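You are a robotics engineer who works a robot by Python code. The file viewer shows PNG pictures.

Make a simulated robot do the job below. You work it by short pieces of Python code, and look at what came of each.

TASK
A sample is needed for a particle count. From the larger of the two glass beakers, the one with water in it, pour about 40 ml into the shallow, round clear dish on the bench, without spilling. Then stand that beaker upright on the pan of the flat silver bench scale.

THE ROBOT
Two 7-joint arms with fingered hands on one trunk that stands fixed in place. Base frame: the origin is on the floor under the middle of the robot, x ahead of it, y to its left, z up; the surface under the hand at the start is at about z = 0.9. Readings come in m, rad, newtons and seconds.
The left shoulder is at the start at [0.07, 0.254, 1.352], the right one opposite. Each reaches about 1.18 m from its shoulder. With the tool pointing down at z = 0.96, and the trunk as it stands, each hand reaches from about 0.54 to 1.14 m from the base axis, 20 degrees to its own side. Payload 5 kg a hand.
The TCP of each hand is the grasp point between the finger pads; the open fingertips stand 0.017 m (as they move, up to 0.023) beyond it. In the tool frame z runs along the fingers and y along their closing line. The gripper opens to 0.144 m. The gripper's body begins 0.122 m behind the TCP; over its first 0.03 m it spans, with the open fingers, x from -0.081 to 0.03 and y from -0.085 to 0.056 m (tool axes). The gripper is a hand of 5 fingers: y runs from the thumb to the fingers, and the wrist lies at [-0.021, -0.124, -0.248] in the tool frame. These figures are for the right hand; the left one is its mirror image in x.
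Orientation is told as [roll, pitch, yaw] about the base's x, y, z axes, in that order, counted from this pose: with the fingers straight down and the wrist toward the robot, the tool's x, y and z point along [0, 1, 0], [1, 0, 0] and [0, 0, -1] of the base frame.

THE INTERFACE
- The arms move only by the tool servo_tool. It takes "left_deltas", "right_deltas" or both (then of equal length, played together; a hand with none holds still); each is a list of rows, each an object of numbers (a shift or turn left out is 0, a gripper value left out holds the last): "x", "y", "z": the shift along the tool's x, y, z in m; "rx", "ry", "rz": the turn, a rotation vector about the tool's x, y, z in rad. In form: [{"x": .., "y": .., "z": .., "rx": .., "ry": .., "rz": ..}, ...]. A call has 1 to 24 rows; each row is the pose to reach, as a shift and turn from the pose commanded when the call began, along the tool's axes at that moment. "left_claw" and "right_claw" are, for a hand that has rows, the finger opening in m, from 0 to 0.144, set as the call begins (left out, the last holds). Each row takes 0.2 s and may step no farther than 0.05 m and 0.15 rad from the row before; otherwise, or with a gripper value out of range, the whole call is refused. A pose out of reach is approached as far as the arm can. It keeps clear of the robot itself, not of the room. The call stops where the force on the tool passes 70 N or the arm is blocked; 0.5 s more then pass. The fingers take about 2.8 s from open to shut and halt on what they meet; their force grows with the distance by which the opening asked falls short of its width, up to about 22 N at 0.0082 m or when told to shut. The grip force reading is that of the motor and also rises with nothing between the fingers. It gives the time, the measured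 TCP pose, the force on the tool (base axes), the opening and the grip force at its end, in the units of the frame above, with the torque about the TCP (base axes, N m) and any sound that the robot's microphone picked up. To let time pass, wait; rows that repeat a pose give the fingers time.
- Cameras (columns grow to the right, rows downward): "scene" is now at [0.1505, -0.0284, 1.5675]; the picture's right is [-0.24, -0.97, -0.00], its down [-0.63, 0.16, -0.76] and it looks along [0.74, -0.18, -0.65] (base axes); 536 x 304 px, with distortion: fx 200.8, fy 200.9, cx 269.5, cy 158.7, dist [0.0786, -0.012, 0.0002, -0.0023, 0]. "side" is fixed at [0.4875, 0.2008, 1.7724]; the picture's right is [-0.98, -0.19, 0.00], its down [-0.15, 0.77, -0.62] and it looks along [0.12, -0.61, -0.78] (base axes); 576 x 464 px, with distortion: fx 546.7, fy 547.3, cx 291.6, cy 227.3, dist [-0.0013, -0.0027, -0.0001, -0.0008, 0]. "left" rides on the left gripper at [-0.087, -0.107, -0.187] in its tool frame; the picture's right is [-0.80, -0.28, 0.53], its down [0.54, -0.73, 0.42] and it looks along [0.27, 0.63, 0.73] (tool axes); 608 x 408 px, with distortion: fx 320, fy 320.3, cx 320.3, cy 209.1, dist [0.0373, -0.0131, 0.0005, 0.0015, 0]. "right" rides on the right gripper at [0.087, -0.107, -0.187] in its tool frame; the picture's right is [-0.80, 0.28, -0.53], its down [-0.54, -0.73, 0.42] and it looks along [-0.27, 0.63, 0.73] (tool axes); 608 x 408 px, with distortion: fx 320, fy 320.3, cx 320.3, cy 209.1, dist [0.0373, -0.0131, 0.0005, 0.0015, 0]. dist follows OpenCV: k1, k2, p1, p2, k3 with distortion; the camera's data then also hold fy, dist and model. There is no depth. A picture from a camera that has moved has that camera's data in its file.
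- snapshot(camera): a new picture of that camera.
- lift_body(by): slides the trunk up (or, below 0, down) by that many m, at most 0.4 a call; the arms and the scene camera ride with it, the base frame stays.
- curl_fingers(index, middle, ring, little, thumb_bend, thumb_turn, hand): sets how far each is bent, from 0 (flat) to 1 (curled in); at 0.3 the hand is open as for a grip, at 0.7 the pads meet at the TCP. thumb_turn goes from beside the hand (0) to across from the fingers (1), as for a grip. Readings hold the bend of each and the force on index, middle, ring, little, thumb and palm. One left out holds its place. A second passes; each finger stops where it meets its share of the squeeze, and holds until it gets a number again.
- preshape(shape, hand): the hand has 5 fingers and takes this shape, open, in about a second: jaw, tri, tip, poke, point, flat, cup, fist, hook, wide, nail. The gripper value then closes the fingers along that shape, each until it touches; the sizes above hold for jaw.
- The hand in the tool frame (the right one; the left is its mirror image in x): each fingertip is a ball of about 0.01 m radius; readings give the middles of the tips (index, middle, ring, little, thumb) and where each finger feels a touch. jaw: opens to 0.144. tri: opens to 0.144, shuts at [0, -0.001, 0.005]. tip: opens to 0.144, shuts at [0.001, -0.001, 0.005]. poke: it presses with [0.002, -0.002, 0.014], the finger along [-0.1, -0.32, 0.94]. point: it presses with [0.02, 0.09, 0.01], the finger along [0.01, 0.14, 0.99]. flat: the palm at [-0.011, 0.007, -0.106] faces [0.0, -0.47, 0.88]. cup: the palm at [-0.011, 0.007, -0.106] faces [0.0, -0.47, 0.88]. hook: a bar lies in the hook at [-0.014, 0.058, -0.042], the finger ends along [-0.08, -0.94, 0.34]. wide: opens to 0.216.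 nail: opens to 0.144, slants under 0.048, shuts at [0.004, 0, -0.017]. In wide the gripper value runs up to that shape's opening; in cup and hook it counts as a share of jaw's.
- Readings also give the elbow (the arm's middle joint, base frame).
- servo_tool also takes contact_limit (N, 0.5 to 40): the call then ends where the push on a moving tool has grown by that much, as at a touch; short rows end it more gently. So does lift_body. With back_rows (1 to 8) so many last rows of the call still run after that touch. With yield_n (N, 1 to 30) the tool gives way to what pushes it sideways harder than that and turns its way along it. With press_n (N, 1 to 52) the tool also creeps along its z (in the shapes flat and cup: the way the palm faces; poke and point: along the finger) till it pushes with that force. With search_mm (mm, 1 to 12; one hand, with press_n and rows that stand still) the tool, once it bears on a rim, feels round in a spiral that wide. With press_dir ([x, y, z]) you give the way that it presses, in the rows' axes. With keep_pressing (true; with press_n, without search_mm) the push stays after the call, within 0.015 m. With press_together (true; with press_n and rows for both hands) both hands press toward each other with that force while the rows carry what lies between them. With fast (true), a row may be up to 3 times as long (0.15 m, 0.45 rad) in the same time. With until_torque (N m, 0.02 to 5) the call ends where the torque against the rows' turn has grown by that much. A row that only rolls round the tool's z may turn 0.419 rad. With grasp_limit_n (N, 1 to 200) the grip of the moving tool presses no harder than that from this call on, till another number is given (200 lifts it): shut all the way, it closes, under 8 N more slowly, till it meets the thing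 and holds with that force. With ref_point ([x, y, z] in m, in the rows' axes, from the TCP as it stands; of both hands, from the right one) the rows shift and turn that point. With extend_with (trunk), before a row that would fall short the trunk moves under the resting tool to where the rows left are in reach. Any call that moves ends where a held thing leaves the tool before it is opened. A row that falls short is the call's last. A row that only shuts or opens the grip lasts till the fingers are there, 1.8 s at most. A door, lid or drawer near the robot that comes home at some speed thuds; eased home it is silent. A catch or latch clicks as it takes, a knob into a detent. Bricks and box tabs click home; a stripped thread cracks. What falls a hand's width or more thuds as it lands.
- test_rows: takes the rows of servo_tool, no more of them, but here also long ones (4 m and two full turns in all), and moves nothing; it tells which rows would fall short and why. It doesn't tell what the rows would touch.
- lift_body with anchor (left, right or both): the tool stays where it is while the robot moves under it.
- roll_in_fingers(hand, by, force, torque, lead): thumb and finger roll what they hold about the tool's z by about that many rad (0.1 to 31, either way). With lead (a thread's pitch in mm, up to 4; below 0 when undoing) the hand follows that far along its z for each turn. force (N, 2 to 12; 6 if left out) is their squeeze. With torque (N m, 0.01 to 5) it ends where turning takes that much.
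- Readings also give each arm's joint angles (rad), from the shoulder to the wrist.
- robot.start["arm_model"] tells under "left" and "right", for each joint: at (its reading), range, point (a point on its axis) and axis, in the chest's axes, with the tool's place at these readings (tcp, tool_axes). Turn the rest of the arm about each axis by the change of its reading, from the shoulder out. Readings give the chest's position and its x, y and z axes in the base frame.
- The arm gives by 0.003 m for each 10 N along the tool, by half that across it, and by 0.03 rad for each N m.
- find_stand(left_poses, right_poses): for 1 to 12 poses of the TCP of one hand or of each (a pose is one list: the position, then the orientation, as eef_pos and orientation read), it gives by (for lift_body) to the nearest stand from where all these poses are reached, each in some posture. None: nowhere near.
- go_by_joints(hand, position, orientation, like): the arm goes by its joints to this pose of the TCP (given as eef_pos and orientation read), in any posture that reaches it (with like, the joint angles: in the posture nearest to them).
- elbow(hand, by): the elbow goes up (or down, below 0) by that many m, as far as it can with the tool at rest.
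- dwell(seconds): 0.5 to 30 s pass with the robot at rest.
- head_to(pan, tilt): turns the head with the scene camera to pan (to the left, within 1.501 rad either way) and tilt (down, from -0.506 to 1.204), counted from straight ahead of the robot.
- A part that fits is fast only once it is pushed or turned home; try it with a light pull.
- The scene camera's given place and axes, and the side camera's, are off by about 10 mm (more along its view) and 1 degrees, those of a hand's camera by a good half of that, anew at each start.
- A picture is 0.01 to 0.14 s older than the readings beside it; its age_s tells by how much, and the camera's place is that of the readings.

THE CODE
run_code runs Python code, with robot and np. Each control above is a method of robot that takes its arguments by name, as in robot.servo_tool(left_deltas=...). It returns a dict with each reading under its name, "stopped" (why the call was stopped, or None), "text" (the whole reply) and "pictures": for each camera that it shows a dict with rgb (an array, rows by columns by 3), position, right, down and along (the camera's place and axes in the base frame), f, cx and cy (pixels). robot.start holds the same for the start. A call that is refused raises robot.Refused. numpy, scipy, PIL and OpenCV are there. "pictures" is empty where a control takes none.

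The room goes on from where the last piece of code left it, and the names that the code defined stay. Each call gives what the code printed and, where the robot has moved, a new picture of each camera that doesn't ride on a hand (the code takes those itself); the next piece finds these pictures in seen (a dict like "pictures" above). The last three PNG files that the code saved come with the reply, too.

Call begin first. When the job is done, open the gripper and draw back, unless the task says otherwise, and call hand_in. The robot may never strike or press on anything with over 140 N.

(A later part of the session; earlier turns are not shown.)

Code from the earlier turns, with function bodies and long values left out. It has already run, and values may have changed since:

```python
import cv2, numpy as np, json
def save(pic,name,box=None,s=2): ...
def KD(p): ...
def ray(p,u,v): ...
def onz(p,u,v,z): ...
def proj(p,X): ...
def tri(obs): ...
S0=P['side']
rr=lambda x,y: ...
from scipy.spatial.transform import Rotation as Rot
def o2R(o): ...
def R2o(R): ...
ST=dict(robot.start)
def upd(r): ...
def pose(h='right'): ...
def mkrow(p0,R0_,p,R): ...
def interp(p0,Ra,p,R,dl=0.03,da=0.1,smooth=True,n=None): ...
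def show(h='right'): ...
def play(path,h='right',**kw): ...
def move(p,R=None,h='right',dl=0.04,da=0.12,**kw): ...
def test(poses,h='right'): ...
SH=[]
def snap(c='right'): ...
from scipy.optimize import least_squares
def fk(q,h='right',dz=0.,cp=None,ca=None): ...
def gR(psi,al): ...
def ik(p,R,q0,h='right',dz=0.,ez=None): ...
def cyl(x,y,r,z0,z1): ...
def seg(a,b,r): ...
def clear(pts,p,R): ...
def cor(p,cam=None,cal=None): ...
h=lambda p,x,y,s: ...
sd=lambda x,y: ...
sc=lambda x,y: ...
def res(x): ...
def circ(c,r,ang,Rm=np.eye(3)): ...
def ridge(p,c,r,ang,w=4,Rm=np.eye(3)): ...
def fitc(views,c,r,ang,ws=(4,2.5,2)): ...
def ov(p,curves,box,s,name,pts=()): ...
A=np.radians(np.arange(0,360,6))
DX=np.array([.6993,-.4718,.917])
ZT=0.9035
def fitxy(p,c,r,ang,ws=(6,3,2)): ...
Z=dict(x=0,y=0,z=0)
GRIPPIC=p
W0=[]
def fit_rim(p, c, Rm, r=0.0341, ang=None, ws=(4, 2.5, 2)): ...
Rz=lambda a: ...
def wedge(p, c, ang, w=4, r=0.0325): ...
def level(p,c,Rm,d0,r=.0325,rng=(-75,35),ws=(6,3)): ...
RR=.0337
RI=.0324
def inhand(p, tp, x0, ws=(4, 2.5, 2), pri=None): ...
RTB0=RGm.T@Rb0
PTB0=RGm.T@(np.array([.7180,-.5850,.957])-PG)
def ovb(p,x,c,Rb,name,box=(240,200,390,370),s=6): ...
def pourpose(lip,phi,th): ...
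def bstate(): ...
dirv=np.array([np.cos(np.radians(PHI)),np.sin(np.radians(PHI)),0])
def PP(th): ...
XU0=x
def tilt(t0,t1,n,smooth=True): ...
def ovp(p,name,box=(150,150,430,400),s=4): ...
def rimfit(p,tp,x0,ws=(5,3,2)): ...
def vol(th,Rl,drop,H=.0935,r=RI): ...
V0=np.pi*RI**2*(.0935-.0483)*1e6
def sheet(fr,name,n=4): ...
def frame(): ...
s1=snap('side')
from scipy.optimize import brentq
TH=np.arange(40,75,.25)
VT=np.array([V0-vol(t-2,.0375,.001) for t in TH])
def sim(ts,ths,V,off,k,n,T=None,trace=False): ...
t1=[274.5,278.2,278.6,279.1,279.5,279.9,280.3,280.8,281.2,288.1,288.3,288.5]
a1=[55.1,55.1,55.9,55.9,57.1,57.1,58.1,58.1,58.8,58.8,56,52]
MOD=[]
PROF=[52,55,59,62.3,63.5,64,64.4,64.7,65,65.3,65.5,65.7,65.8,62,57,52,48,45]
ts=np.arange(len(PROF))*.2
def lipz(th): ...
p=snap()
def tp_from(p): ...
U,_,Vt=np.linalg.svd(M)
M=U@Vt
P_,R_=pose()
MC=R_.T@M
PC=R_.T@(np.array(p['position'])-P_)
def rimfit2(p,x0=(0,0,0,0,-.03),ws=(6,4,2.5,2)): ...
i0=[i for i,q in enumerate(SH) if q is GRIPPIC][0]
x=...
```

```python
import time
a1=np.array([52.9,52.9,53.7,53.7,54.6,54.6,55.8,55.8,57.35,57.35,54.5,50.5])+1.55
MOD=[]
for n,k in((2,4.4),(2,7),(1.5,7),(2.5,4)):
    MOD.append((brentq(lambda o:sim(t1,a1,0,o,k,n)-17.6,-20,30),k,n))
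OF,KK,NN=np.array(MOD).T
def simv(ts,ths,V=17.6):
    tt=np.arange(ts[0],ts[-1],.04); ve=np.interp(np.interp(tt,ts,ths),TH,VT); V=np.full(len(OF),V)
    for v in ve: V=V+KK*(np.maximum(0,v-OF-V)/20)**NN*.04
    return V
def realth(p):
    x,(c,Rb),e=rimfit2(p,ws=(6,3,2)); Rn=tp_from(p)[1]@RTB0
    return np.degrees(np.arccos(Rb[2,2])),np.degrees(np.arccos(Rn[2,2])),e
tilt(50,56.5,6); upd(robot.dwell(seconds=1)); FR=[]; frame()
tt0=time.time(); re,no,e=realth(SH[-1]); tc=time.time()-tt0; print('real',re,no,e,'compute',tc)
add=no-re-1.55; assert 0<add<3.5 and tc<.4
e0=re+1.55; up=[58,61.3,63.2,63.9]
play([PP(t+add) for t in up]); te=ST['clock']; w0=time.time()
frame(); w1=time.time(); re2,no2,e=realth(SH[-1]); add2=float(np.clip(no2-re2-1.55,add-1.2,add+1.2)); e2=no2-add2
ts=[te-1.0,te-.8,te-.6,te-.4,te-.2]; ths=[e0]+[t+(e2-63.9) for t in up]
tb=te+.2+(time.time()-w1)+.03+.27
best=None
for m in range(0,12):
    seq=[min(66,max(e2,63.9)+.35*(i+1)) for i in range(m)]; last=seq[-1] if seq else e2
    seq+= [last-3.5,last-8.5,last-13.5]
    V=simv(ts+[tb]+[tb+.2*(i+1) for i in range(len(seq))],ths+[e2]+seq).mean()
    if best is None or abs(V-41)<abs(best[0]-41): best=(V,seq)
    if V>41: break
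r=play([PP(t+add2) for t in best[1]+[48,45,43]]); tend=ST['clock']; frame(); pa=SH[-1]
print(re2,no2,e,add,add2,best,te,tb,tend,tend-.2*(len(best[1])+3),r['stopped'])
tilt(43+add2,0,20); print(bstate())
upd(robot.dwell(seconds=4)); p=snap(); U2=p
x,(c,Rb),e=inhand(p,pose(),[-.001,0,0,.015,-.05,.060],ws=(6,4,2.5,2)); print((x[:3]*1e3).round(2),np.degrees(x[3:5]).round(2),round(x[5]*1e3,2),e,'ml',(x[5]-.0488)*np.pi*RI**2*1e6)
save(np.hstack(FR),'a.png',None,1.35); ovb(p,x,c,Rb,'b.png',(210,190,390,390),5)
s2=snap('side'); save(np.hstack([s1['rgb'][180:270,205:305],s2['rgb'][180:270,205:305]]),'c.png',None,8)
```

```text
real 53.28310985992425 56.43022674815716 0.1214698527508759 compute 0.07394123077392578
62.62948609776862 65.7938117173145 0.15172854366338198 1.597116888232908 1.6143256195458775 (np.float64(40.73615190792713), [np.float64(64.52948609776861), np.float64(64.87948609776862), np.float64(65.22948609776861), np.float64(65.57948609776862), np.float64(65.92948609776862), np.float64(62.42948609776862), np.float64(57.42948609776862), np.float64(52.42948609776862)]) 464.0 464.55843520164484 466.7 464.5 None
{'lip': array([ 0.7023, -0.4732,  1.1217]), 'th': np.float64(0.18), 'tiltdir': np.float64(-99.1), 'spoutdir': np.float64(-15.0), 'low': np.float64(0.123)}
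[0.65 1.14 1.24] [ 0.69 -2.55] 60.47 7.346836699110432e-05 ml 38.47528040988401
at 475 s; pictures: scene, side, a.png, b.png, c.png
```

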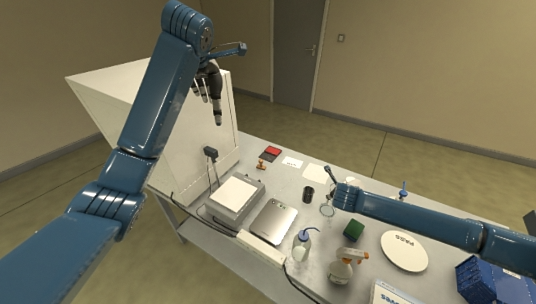

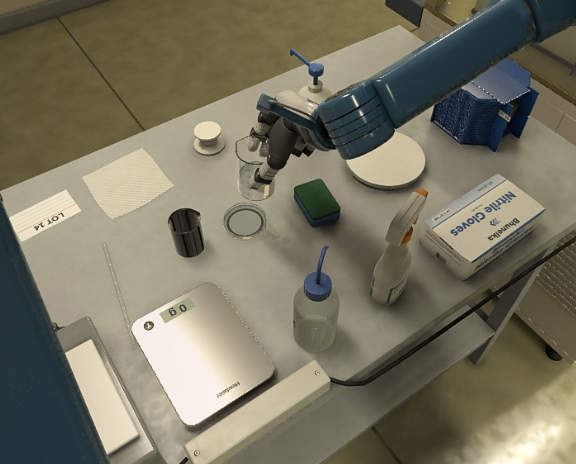

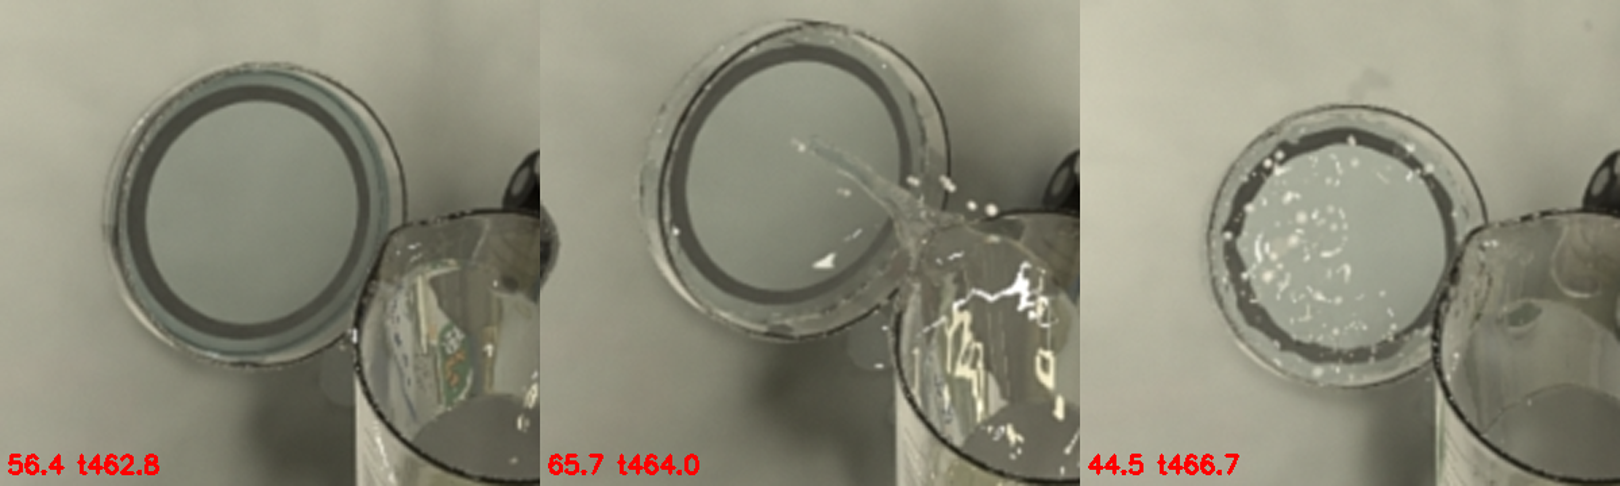

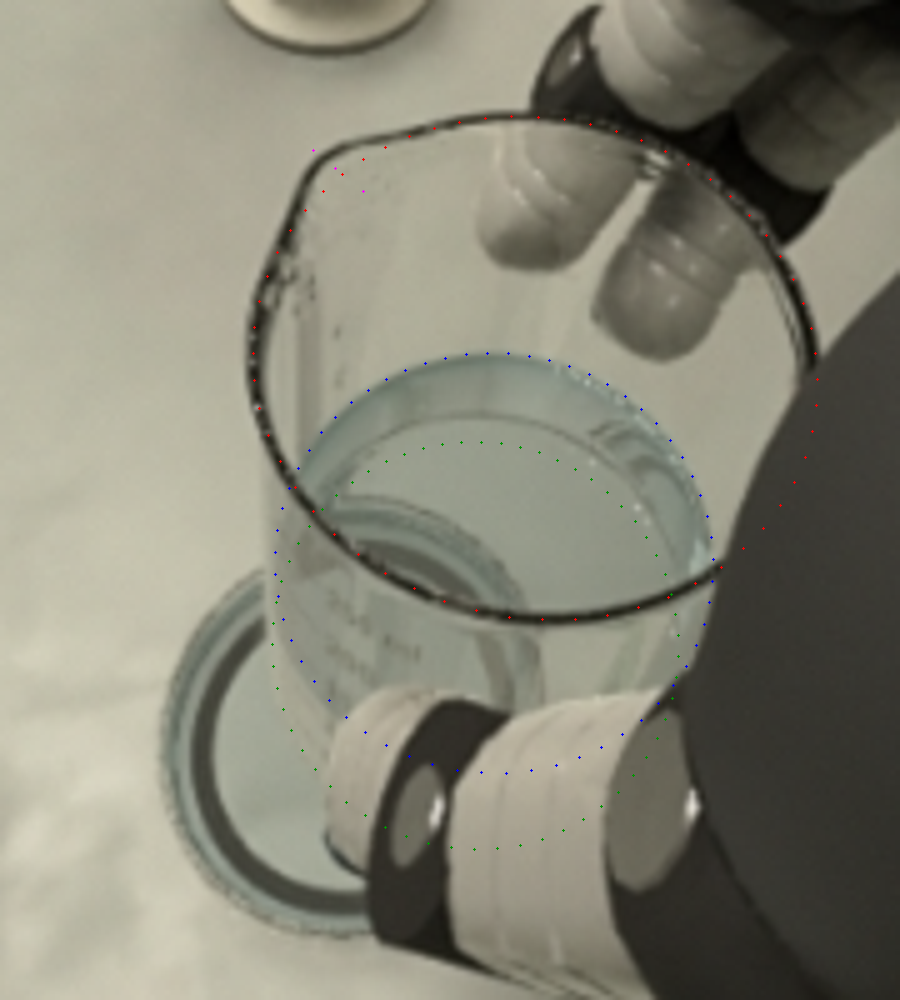

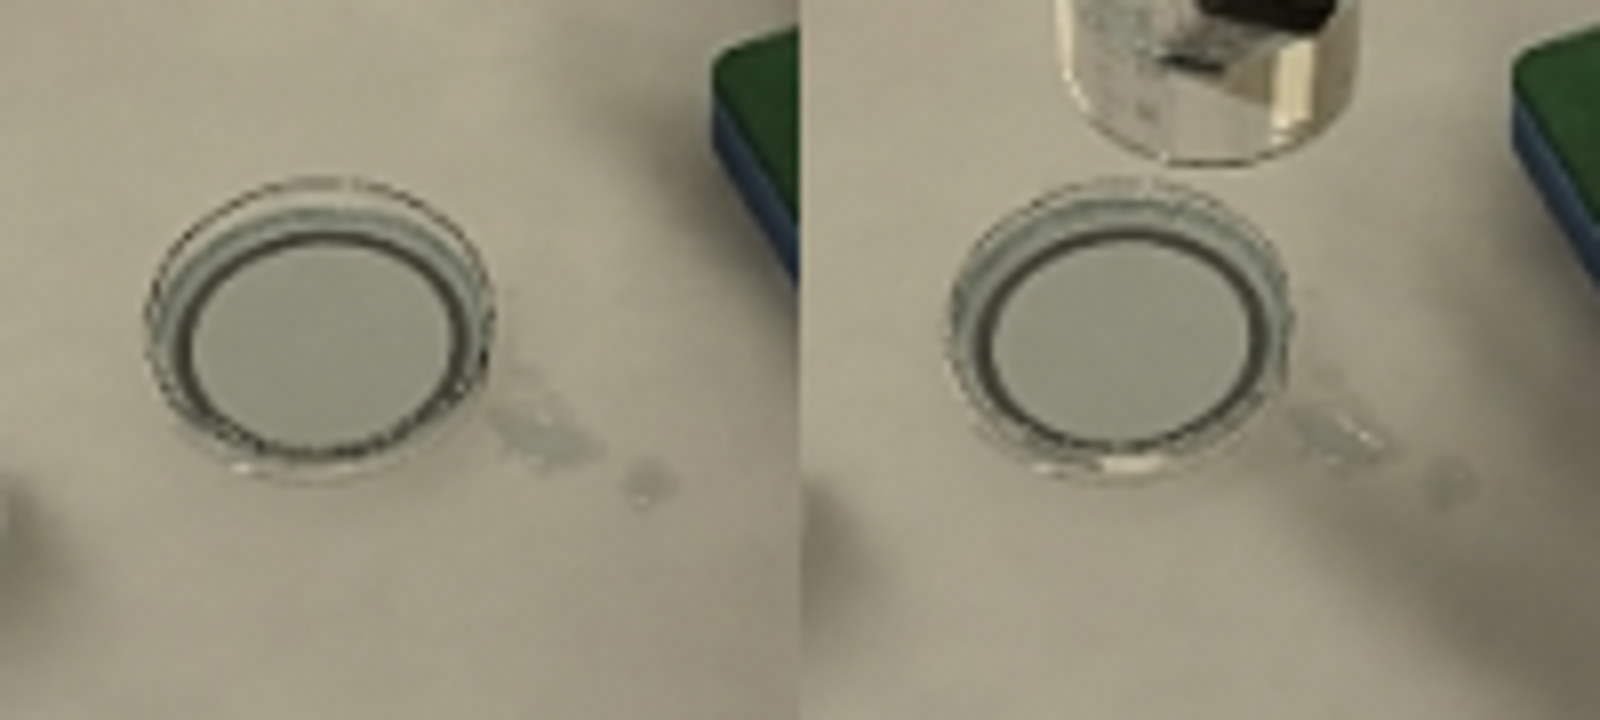

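```python
W2=[]
for i in range(6):
    r=upd(robot.dwell(seconds=30)); W2.append(r['right_mean force'])
print(np.array(W2)[:,2],np.mean(W2,0),(np.mean(W2,0)-np.mean(W0,0))/9.81*1e3)
for i in range(2):
    p=snap(); x,(c,Rb),e=inhand(p,pose(),[-.001,0,0,.015,-.05,.060],ws=(6,4,2.5,2)); print((x[:3]*1e3).round(2),np.degrees(x[3:5]).round(2),round(x[5]*1e3,2),e,'ml',(x[5]-.0488)*np.pi*RI**2*1e6)
x2,_,e=rimfit2(p); print(np.degrees(x2[3:5]),e)
crn=np.array([onz(cor(S0),u/2,v/2,.919) for u,v in[(255,650),(425,558),(556,748),(378,858)]]); SC=crn.mean(0); print(SC)
q=np.array(ST['right_joint angles'])
for psi in(-20,0,10,30):
    R_=gR(psi,60); p_=np.array([SC[0],SC[1],.98]); q2,e,pts=ik(p_,R_,q,dz=.25); print(psi,round(e,4),q2.round(2),pts[3].round(2),pts[5].round(2),clear(pts,p_,R_),(p_+R_@[.087,-.107,-.187]).round(3))
show('left')
save(snap('scene'),'a.png',(120,0,400,290),3.5)
```

```text
[-2.   -2.   -1.97 -1.98 -1.98 -2.06] [ 2.89120579e-19  3.33333333e-03 -1.99833333e+00] [ 2.03873598 -1.49507305 43.79884472]
[0.82 1.06 1.05] [ 1.23 -3.12] 60.64 6.891044487234571e-05 ml 39.051066894793486
[0.81 0.99 1.04] [ 1.16 -3.1 ] 60.69 7.045063869346585e-05 ml 39.21724235920596
[ 2.74786088 -2.90518162] 0.10605042434241875
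[ 0.70529399 -0.18417679  0.919     ]
-20 0.0 [ 0.45  0.18 -0.84  1.43 -0.3  -1.99  2.69] [ 0.29 -0.31  1.19] [ 0.61 -0.02  1.18] {'wash': 0.019, 'spray': 0.042, 'pump': 0.468, 'dark': 0.167} [ 0.725 -0.077  1.185]
0 0.0 [ 0.5   0.39 -1.06  1.61 -0.14 -1.83  2.62] [ 0.3  -0.4   1.22] [ 0.56 -0.06  1.18] {'wash': 0.022, 'spray': 0.014, 'pump': 0.414, 'dark': 0.147} [ 0.687 -0.077  1.185]
10 0.0 [ 0.49  0.46 -1.08  1.68 -0.15 -1.71  2.52] [ 0.29 -0.43  1.23] [ 0.54 -0.09  1.18] {'wash': 0.033, 'spray': 0.013, 'pump': 0.402, 'dark': 0.139} [ 0.669 -0.082  1.185]
30 0.0 [ 0.47  0.6  -1.1   1.77 -0.12 -1.42  2.32] [ 0.27 -0.49  1.25] [ 0.52 -0.15  1.18] {'wash': 0.024, 'spray': 0.017, 'pump': 0.385, 'dark': 0.122} [ 0.636 -0.101  1.185]
left t 655.4 pos [0.8332, -0.0028, 1.4759] ori [0.002, 0.002, 0.001] F [-0.4, 0.0, -0.4] w 0.1435 q [1.115, 0.045, -0.574, 1.581, 0.302, -1.943, 0.621] elb [0.504, 0.257, 1.4198] stop None
at 655 s; pictures: scene, side, a.png
```

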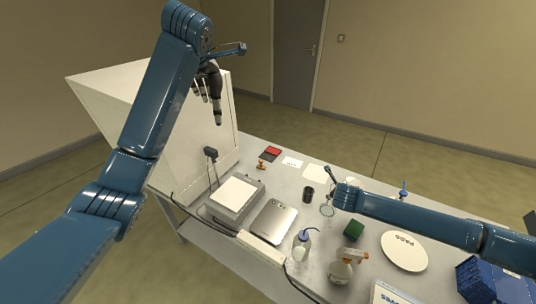

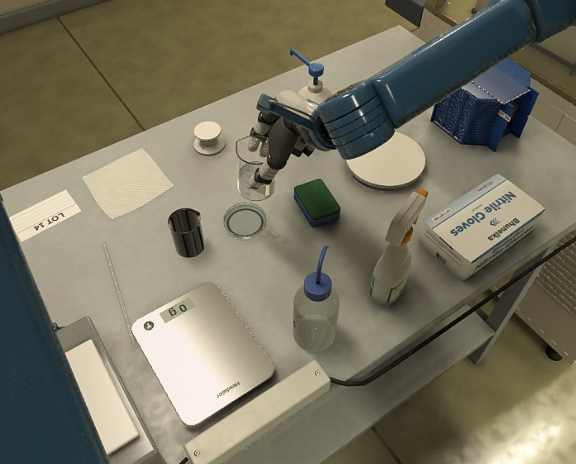

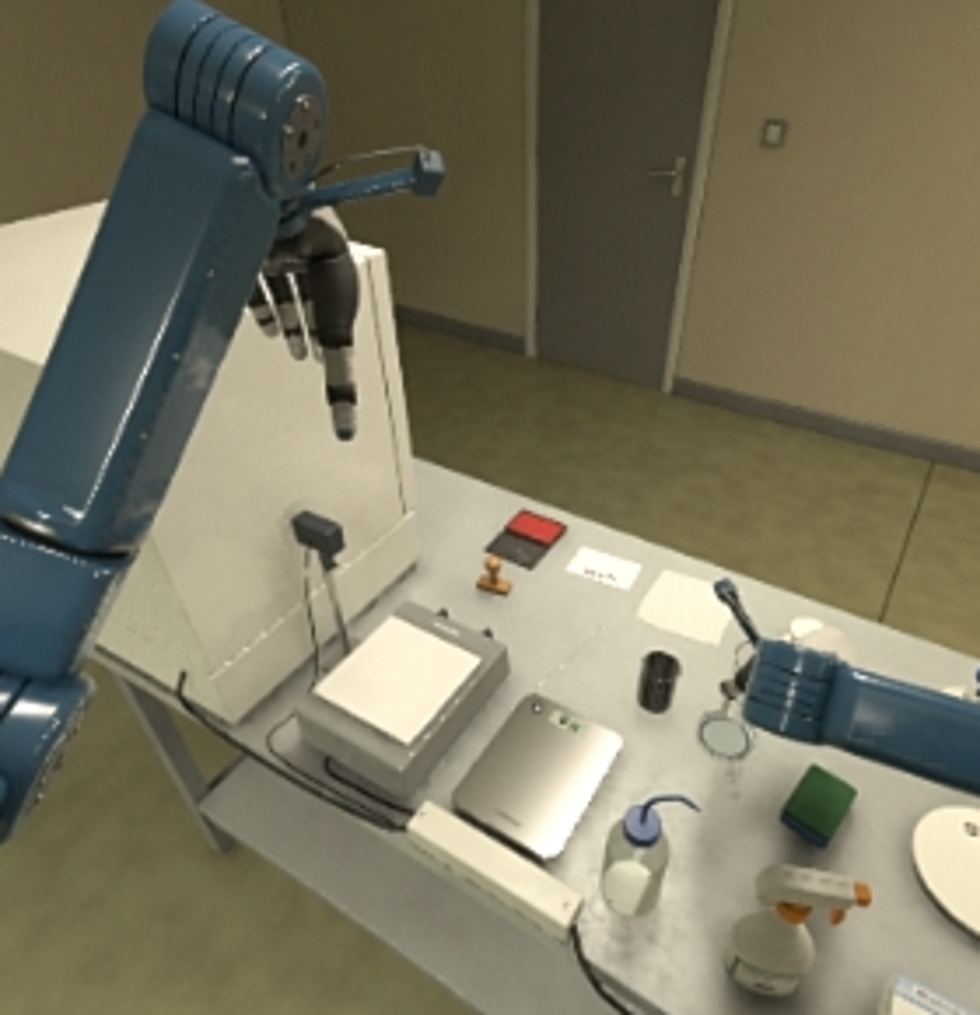

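```python
q=np.array(ST['right_joint angles']); qq=q.copy()
SP=np.array([.695,-.178,.919])
for psi in(40,70,90,105,120,135):
    R_=gR(psi,60); qq,e,pts=ik(np.r_[SP[:2],1.12],R_,qq,dz=.25); p_=np.r_[SP[:2],.98]; q2,e,pts=ik(p_,R_,qq,dz=.25); print(psi,round(e,4),q2.round(2),pts[3].round(2),pts[5].round(2),clear(pts,p_,R_),(p_+R_@[.087,-.107,-.187]).round(3))
test([((.69,-.42,1.11),gR(60,60)),((.70,-.3,1.11),gR(115,60)),(np.r_[SP[:2],1.10],gR(115,60)),(np.r_[SP[:2],.97],gR(115,60))]);
```

```text
40 0.0 [ 0.47  0.67 -1.12  1.82 -0.1  -1.28  2.23] [ 0.26 -0.52  1.26] [ 0.51 -0.17  1.18] {'wash': 0.015, 'spray': 0.025, 'pump': 0.376, 'dark': 0.118} [ 0.612 -0.108  1.185]
70 0.0 [ 0.51  0.82 -1.13  1.78  0.14 -0.76  1.79] [ 0.25 -0.57  1.31] [ 0.53 -0.27  1.18] {'wash': -0.012, 'spray': 0.032, 'pump': 0.339, 'dark': 0.084} [ 0.588 -0.158  1.185]
90 0.0 [ 0.64  0.87 -1.24  1.67  0.58 -0.46  1.25] [ 0.27 -0.59  1.35] [ 0.57 -0.32  1.18] {'wash': 0.016, 'spray': 0.063, 'pump': 0.315, 'dark': 0.084} [ 0.588 -0.196  1.185]
105 0.0 [ 0.76  0.87 -1.34  1.55  1.26 -0.37  0.48] [ 0.3  -0.59  1.37] [ 0.61 -0.35  1.18] {'wash': 0.053, 'spray': 0.098, 'pump': 0.301, 'dark': 0.097} [ 0.596 -0.223  1.185]
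120 0.0 [ 0.7   0.79 -1.16  1.41  1.69 -0.61 -0.19] [ 0.31 -0.56  1.34] [ 0.66 -0.36  1.18] {'wash': 0.067, 'spray': 0.107, 'pump': 0.288, 'dark': 0.11} [ 0.611 -0.247  1.185]
135 0.0 [ 0.74  0.7  -1.12  1.25  1.85 -0.87 -0.54] [ 0.34 -0.53  1.33] [ 0.71 -0.37  1.18] {'wash': 0.081, 'spray': 0.109, 'pump': 0.285, 'dark': 0.108} [ 0.632 -0.266  1.185]
every row is in reach
right fingertips at the last pose, as now bent (base frame): [[0.726, -0.151, 0.97], [0.736, -0.171, 0.959], [0.724, -0.252, 1.032], [0.73, -0.27, 1.03], [0.655, -0.195, 0.967]]
at 655 s; pictures: scene, side
```

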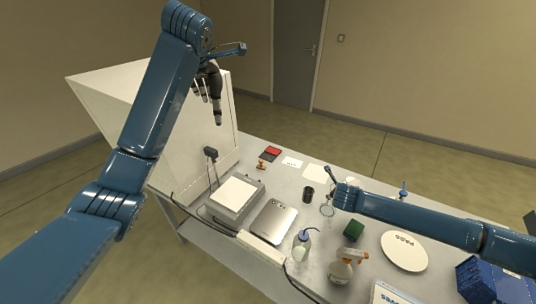

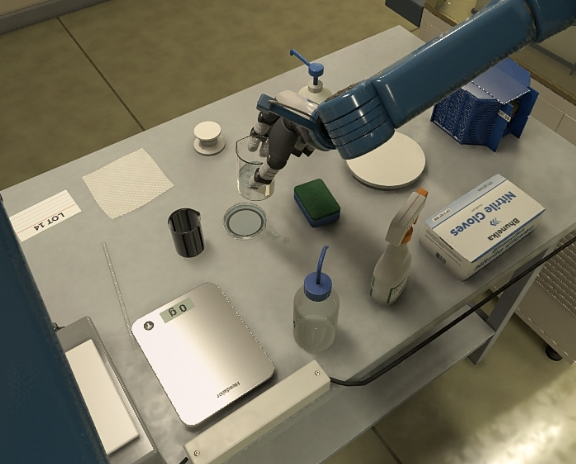

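```python
RTB1=RTB0@Rot.from_rotvec(np.radians([2.0,-2.5,0])).as_matrix()
def uppose(xy,zbot,psi):
    R=Rz(np.radians(psi-24.5))@RTB1.T
    return np.r_[xy[:2],zbot+.0535]-R@PTB0,R
move(*uppose([.68,-.45],1.05,40),dl=.015,da=.06)
move(*uppose([.70,-.36],1.05,85),dl=.015,da=.06)
move(*uppose(SP,1.03,120),dl=.015,da=.06)
upd(robot.dwell(seconds=1)); print(ST['right_finger forces'])
q=np.array(ST['right_joint angles']); p_,R_=uppose(SP,.919,120); q2,e,pts=ik(p_,R_,q,dz=.25); print(clear(pts,p_,R_))
p=snap(); x2,_,e=rimfit2(p); print(np.degrees(x2[3:5]),e)
ov(p,[(circ(SP,.034,A),(255,0,0)),(crn,(0,0,255))],(0,0,608,408),2,'a.png')
ov(snap('side'),[(circ(SP,.034,A),(255,0,0))],(100,200,350,440),4,'b.png');
```

```text
right t 658.8 pos [0.6794, -0.4524, 1.1115] ori [0.466, -0.014, -0.879] F [0.4, 0.4, -2.0] w 0.0591 q [0.391, 1.236, -0.869, 2.032, 0.269, -1.047, 2.082] elb [0.1598, -0.6863, 1.4457] stop None
right t 663.4 pos [0.699, -0.3635, 1.1109] ori [0.469, -0.016, -0.088] F [-0.5, 0.5, -2.1] w 0.0588 q [0.663, 1.229, -1.105, 1.841, 0.935, -0.485, 1.019] elb [0.1979, -0.6857, 1.4655] stop None
right t 667.7 pos [0.6964, -0.1803, 1.0884] ori [0.471, -0.016, 0.519] F [-0.2, -1.1, -1.8] w 0.0588 q [0.866, 0.935, -1.26, 1.679, 1.531, -0.616, 0.127] elb [0.3068, -0.6084, 1.4136] stop None
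[9.4, 10.3, 0.1, 0.1, 19.0, 0.0]
{'wash': 0.062, 'spray': 0.114, 'pump': 0.292, 'dark': 0.112}
[ 3.18116501 -4.02418569] 0.09233540699037786
at 669 s; pictures: scene, side, a.png, b.png
```

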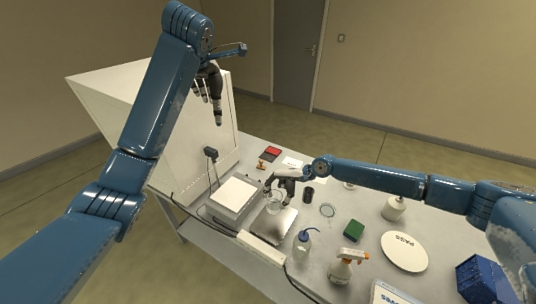

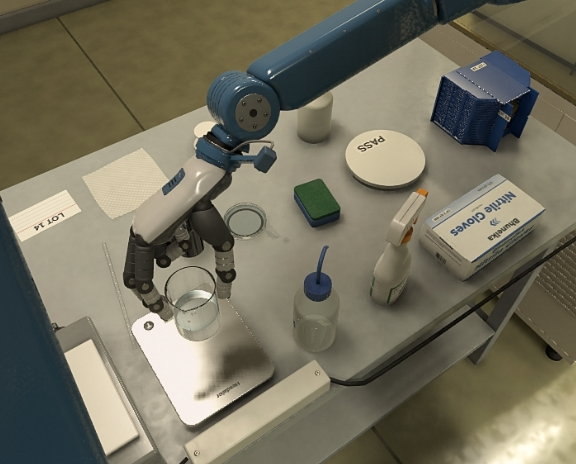

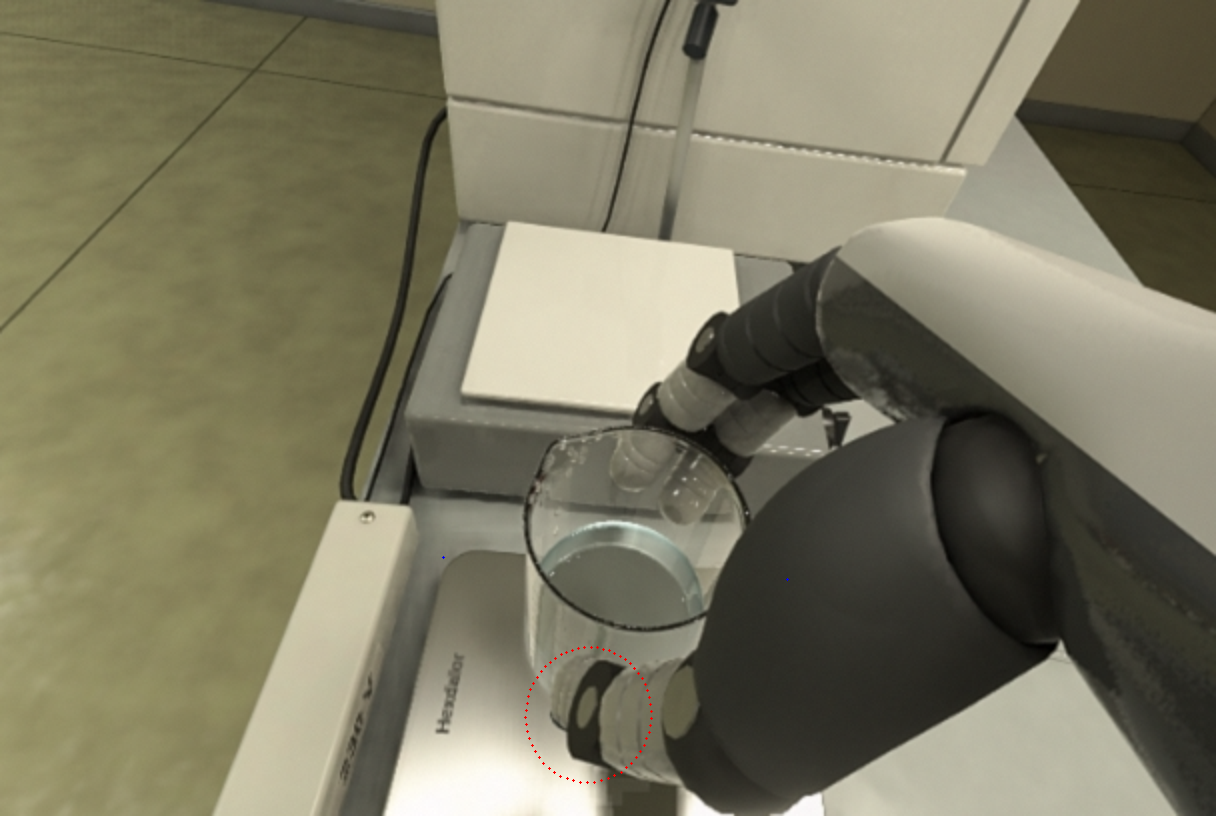

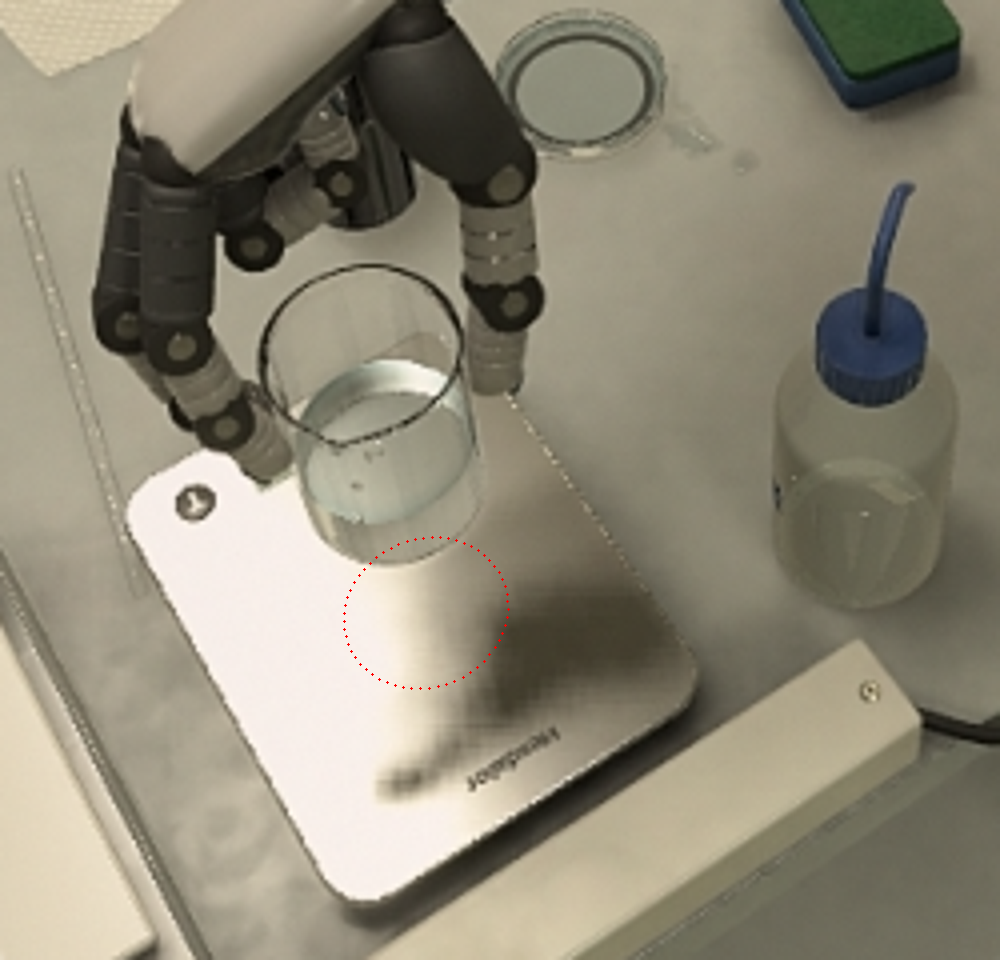

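```python
RTB1=RTB0@Rot.from_rotvec(np.radians([2.3,-3.5,0])).as_matrix()
move(*uppose(SP,.94,120),dl=.012,da=.06)
upd(robot.dwell(seconds=.5))
p0,Ra=pose(); p1,R1=uppose(SP,.910,120)
r=play(interp(p0,Ra,p1,R1,smooth=False,n=22),contact_limit=2.5); show()
r=upd(robot.dwell(seconds=2)); print(r['right_mean force'],r['right_finger forces']); show()
P_,R_=pose(); print('bottom z',(P_+R_@PTB0)[2]-.0535)
p=snap(); x2,(c,Rb),e=rimfit2(p); print(np.degrees(x2[3:5]),e)
save(p,'a.png',(150,150,450,408),3); save(snap('side'),'b.png',(100,200,350,440),4)
```

```text
right t 671.3 pos [0.6964, -0.182, 0.9996] ori [0.455, -0.014, 0.519] F [-0.3, 0.5, -1.4] w 0.0588 q [0.778, 0.855, -1.276, 1.536, 1.557, -0.538, -0.016] elb [0.3104, -0.5843, 1.3733] stop None
STOP stopped in row 16 (right hand): the force on the tool changed by as much as was asked; the commanded pose now lies on the row's line, as far along as the tool got
right t 675.5 pos [0.697, -0.18, 0.9818] ori [0.458, -0.012, 0.528] F [-0.7, -0.7, -0.4] w 0.0588 q [0.771, 0.834, -1.285, 1.492, 1.599, -0.529, -0.077] elb [0.3132, -0.5771, 1.364] stop stopped in row 16 (right hand): the force on the tool changed by as much as was asked; the commanded pose now lies on the row's line, as far along as the tool got
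[-0.03, 0.22, -0.99] [9.5, 10.2, 0.0, 0.1, 19.3, 0.1]
right t 677.5 pos [0.6973, -0.1818, 0.9812] ori [0.456, -0.014, 0.529] F [-0.3, -0.1, -1.4] w 0.0588 q [0.77, 0.836, -1.283, 1.491, 1.6, -0.529, -0.08] elb [0.3156, -0.5759, 1.3658] stop None
bottom z 0.9213556263983161
[ 2.74965889 -3.86371991] 0.09645949171882552
at 678 s; pictures: scene, side, a.png, b.png
```

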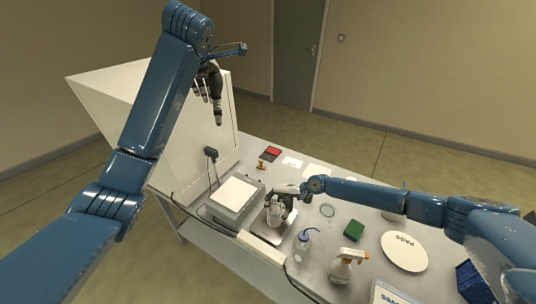

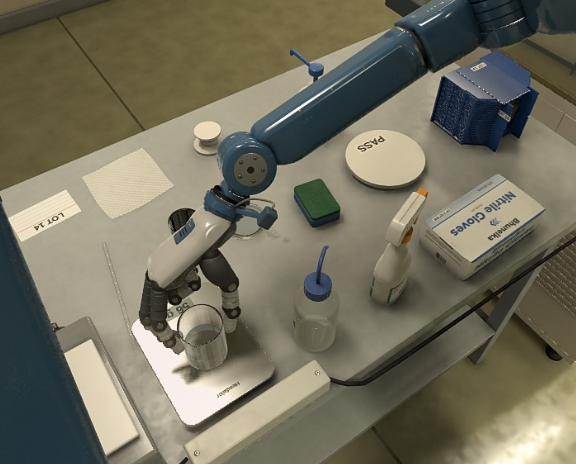

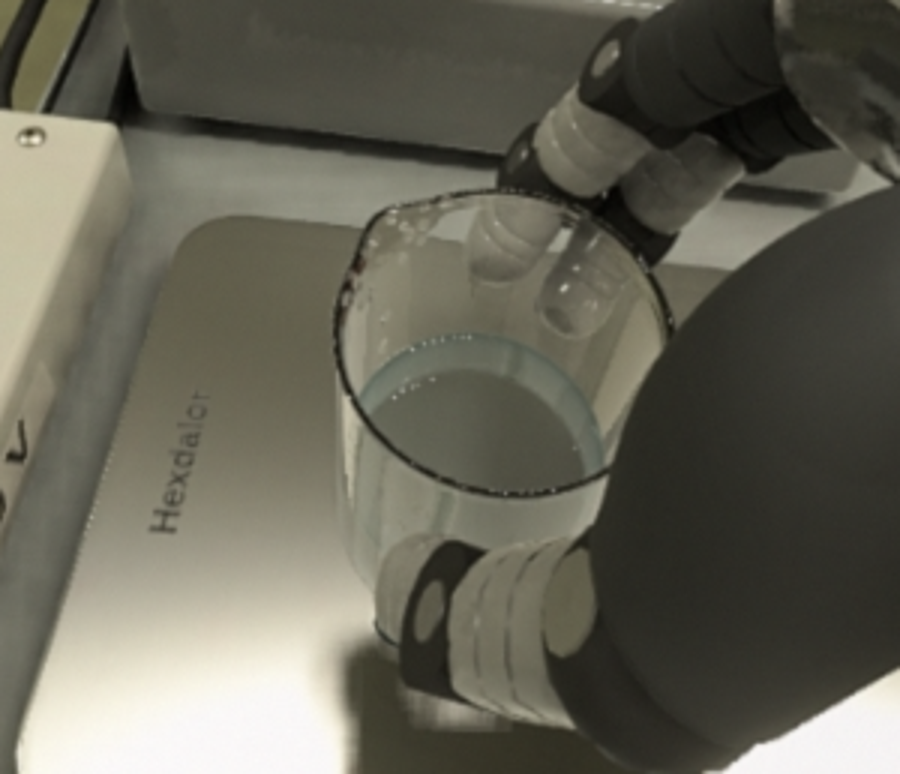

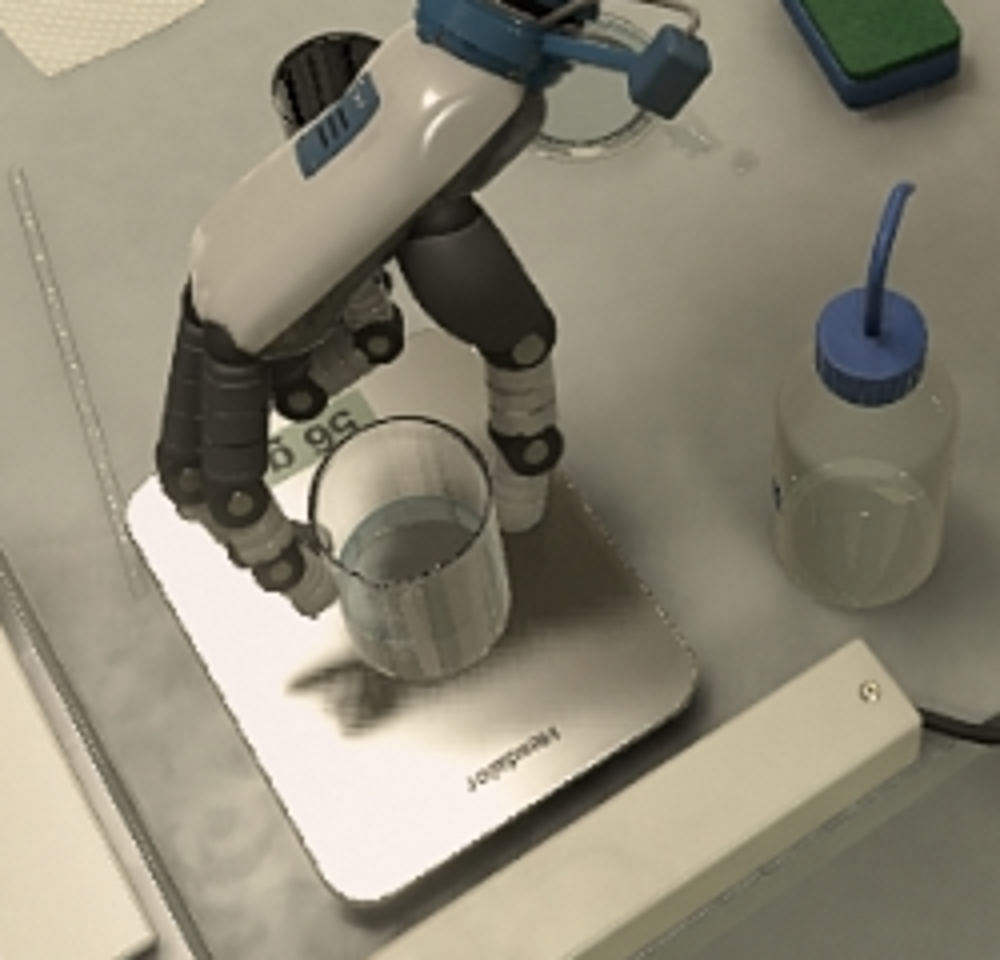

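```python
P_,R_=pose()
play([(P_+[0,0,-.0006],R_),(P_+[0,0,-.0012],R_)],contact_limit=3)
r=upd(robot.dwell(seconds=2)); print(r['right_mean force']); show()
r=upd(robot.servo_tool(right_deltas=[Z]*4,right_claw=0.0,grasp_limit_n=5)); print(ST['right_finger forces'])
r=upd(robot.servo_tool(right_deltas=[Z]*7,right_claw=0.112)); show(); print(ST['right_finger forces'],ST['right_fingertips'])
upd(robot.dwell(seconds=1))
save(snap('side'),'a.png',(100,200,350,440),3)
assert ST['right_grip_width']>.105 and max(ST['right_finger forces'])<.6
P_,R_=pose()
move(P_-.06*R_[:,2]+[0,0,.015],R_,dl=.015)
move(P_-.09*R_[:,2]+[0,0,.14],R_,dl=.03)
upd(robot.dwell(seconds=2))
save(snap(),'b.png',None,2); save(snap('side'),'c.png',(100,130,400,440),3.5)
```

```text
[-0.1, -0.35, 0.16]
right t 680.1 pos [0.6975, -0.1814, 0.9807] ori [0.455, -0.012, 0.529] F [0.7, -0.7, 0.6] w 0.0591 q [0.77, 0.833, -1.283, 1.489, 1.6, -0.529, -0.08] elb [0.3127, -0.5792, 1.3661] stop None
[3.2, 3.8, 0.1, 0.0, 6.4, 0.0]
right t 684.3 pos [0.6972, -0.1821, 0.9815] ori [0.455, -0.016, 0.529] F [0.1, -0.1, -1.0] w 0.114 q [0.768, 0.833, -1.281, 1.487, 1.604, -0.527, -0.086] elb [0.3148, -0.5772, 1.3662] stop None
[0.0, 0.0, 0.1, 0.1, 0.0, 0.0] [[0.0119, 0.0662, 0.0059], [-0.0121, 0.0659, 0.0062], [-0.0348, -0.0094, -0.0787], [-0.0509, -0.013, -0.0876], [-0.0004, -0.0678, 0.0057]]
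right t 687.4 pos [0.711, -0.2025, 1.0499] ori [0.455, -0.016, 0.529] F [0.3, -0.1, -0.3] w 0.114 q [0.826, 0.904, -1.239, 1.573, 1.606, -0.613, -0.026] elb [0.3089, -0.6012, 1.3963] stop None
right t 689.5 pos [0.7127, -0.2188, 1.2017] ori [0.455, -0.016, 0.529] F [-0.5, -0.3, -0.1] w 0.1141 q [0.991, 1.023, -1.197, 1.751, 1.625, -0.777, 0.14] elb [0.303, -0.636, 1.4682] stop None
at 692 s; pictures: scene, side, a.png, b.png, c.png
```

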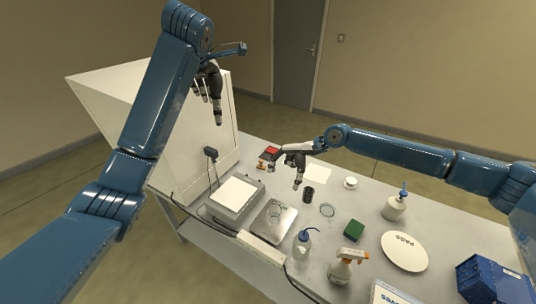

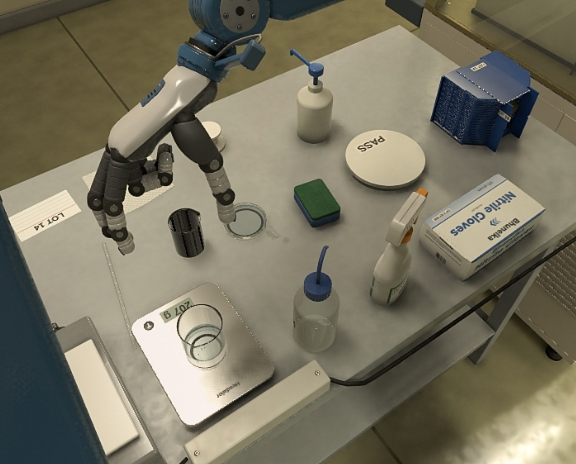

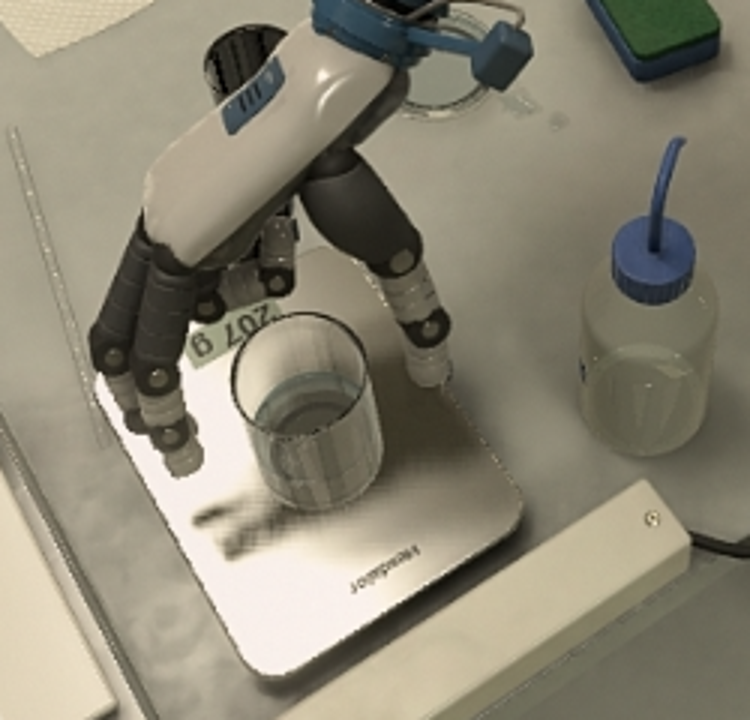

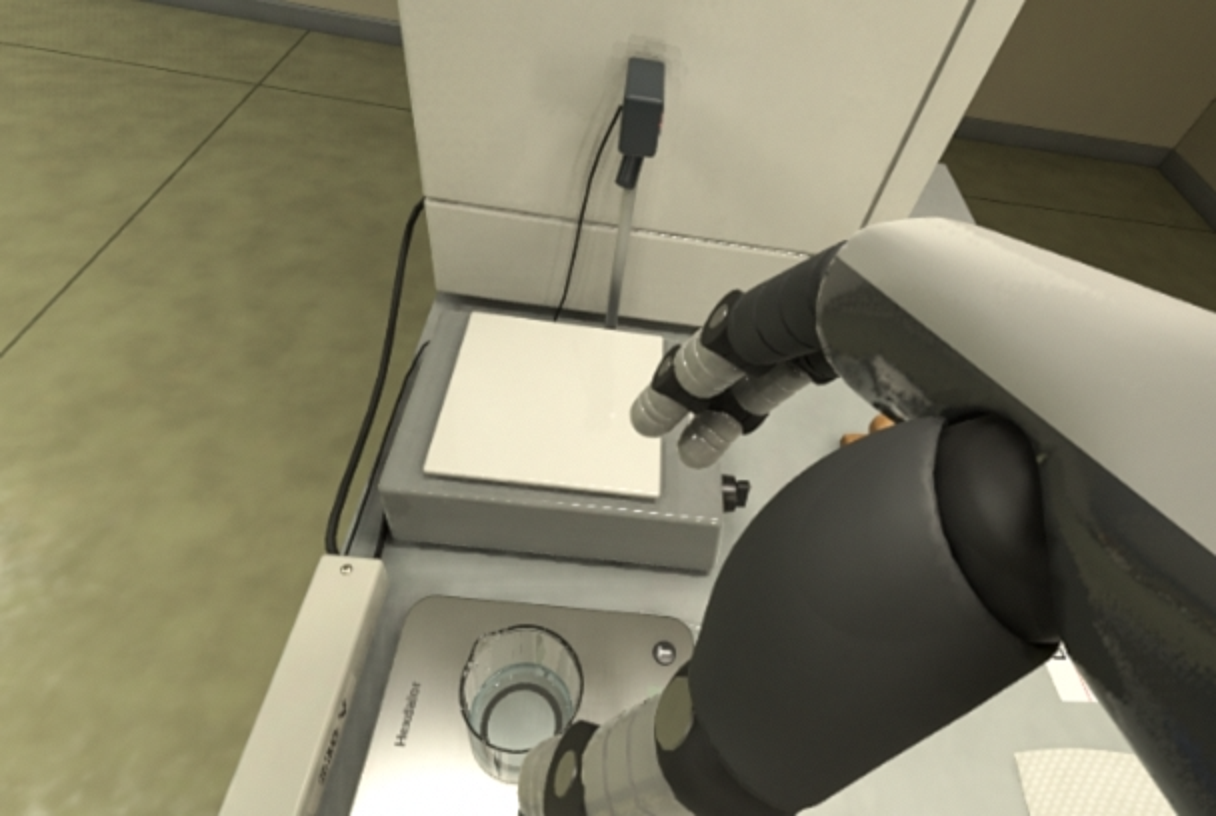

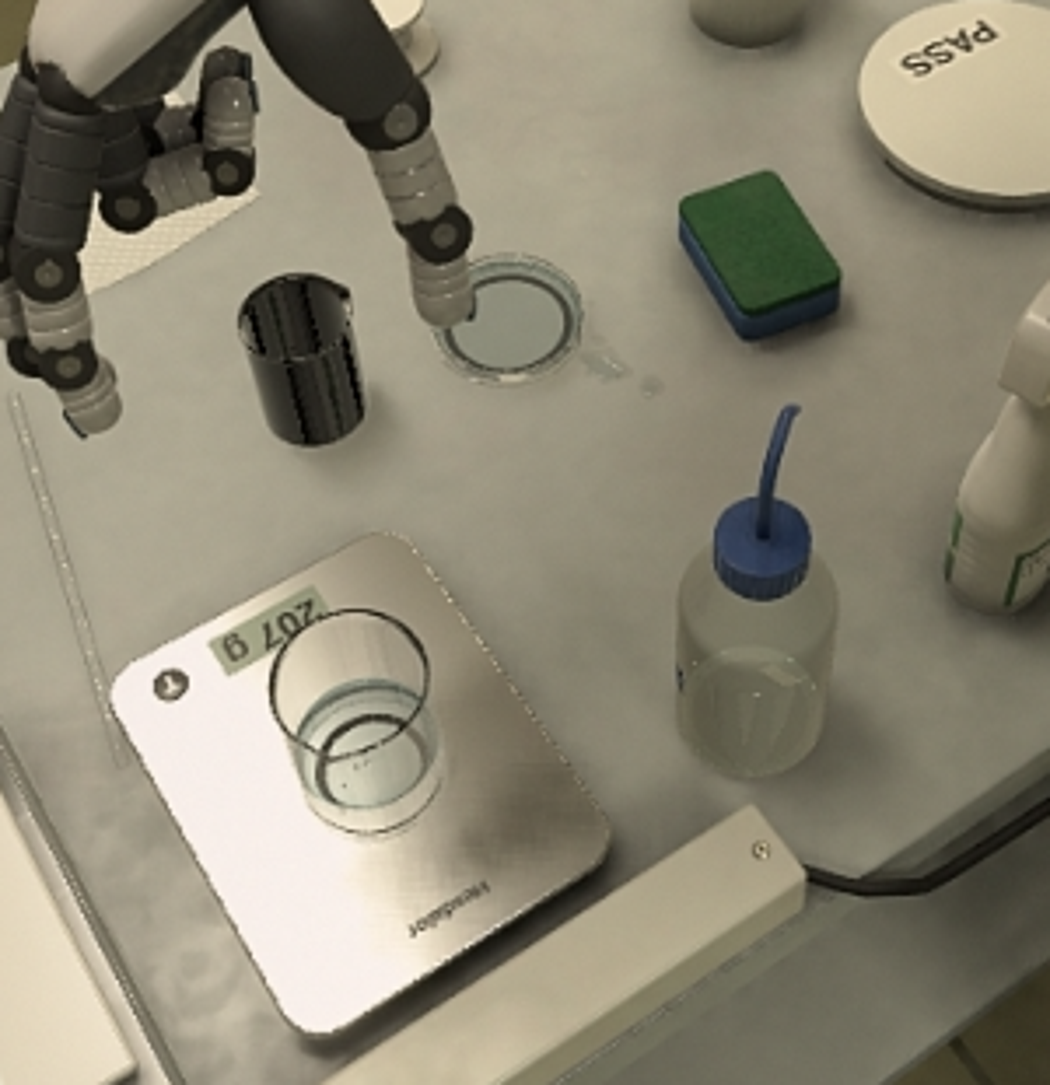

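```python
move((.68,-.50,1.24),gR(85,75),right_claw=.144)
move((.62,-.55,1.12),gR(85,75)); upd(robot.dwell(seconds=1))
p=snap(); u=proj(cor(p),[.665,-.462,ZT])[0].astype(int); print(u)
save(p,'a.png',(u[0]-80,u[1]-70,u[0]+80,u[1]+70),6)
move((.55,-.66,1.32),gR(85,85)); upd(robot.dwell(seconds=2))
s3=snap('side'); save(np.hstack([S0['rgb'],s3['rgb']]),'b.png',None,1.5)
```

```text
right t 694.2 pos [0.6808, -0.4992, 1.239] ori [0.264, 0.002, -0.094] F [0.4, 0.0, -0.1] w 0.1371 q [0.939, 1.466, -1.159, 1.902, 1.246, -0.712, 0.717] elb [0.1429, -0.717, 1.5621] stop None
right t 695.9 pos [0.6209, -0.5511, 1.1234] ori [0.263, 0.002, -0.09] F [-0.7, 1.1, -1.0] w 0.1371 q [0.75, 1.529, -1.264, 1.843, 1.199, -0.405, 0.677] elb [0.1124, -0.7169, 1.5695] stop None
[202 292]
right t 699.5 pos [0.5503, -0.6601, 1.3198] ori [0.089, -0.006, -0.077] F [-0.6, -0.3, -0.2] w 0.1371 q [0.949, 1.861, -1.173, 1.974, 1.543, -0.665, 0.305] elb [-0.0016, -0.7121, 1.6729] stop None
at 702 s; pictures: scene, side, a.png, b.png
```

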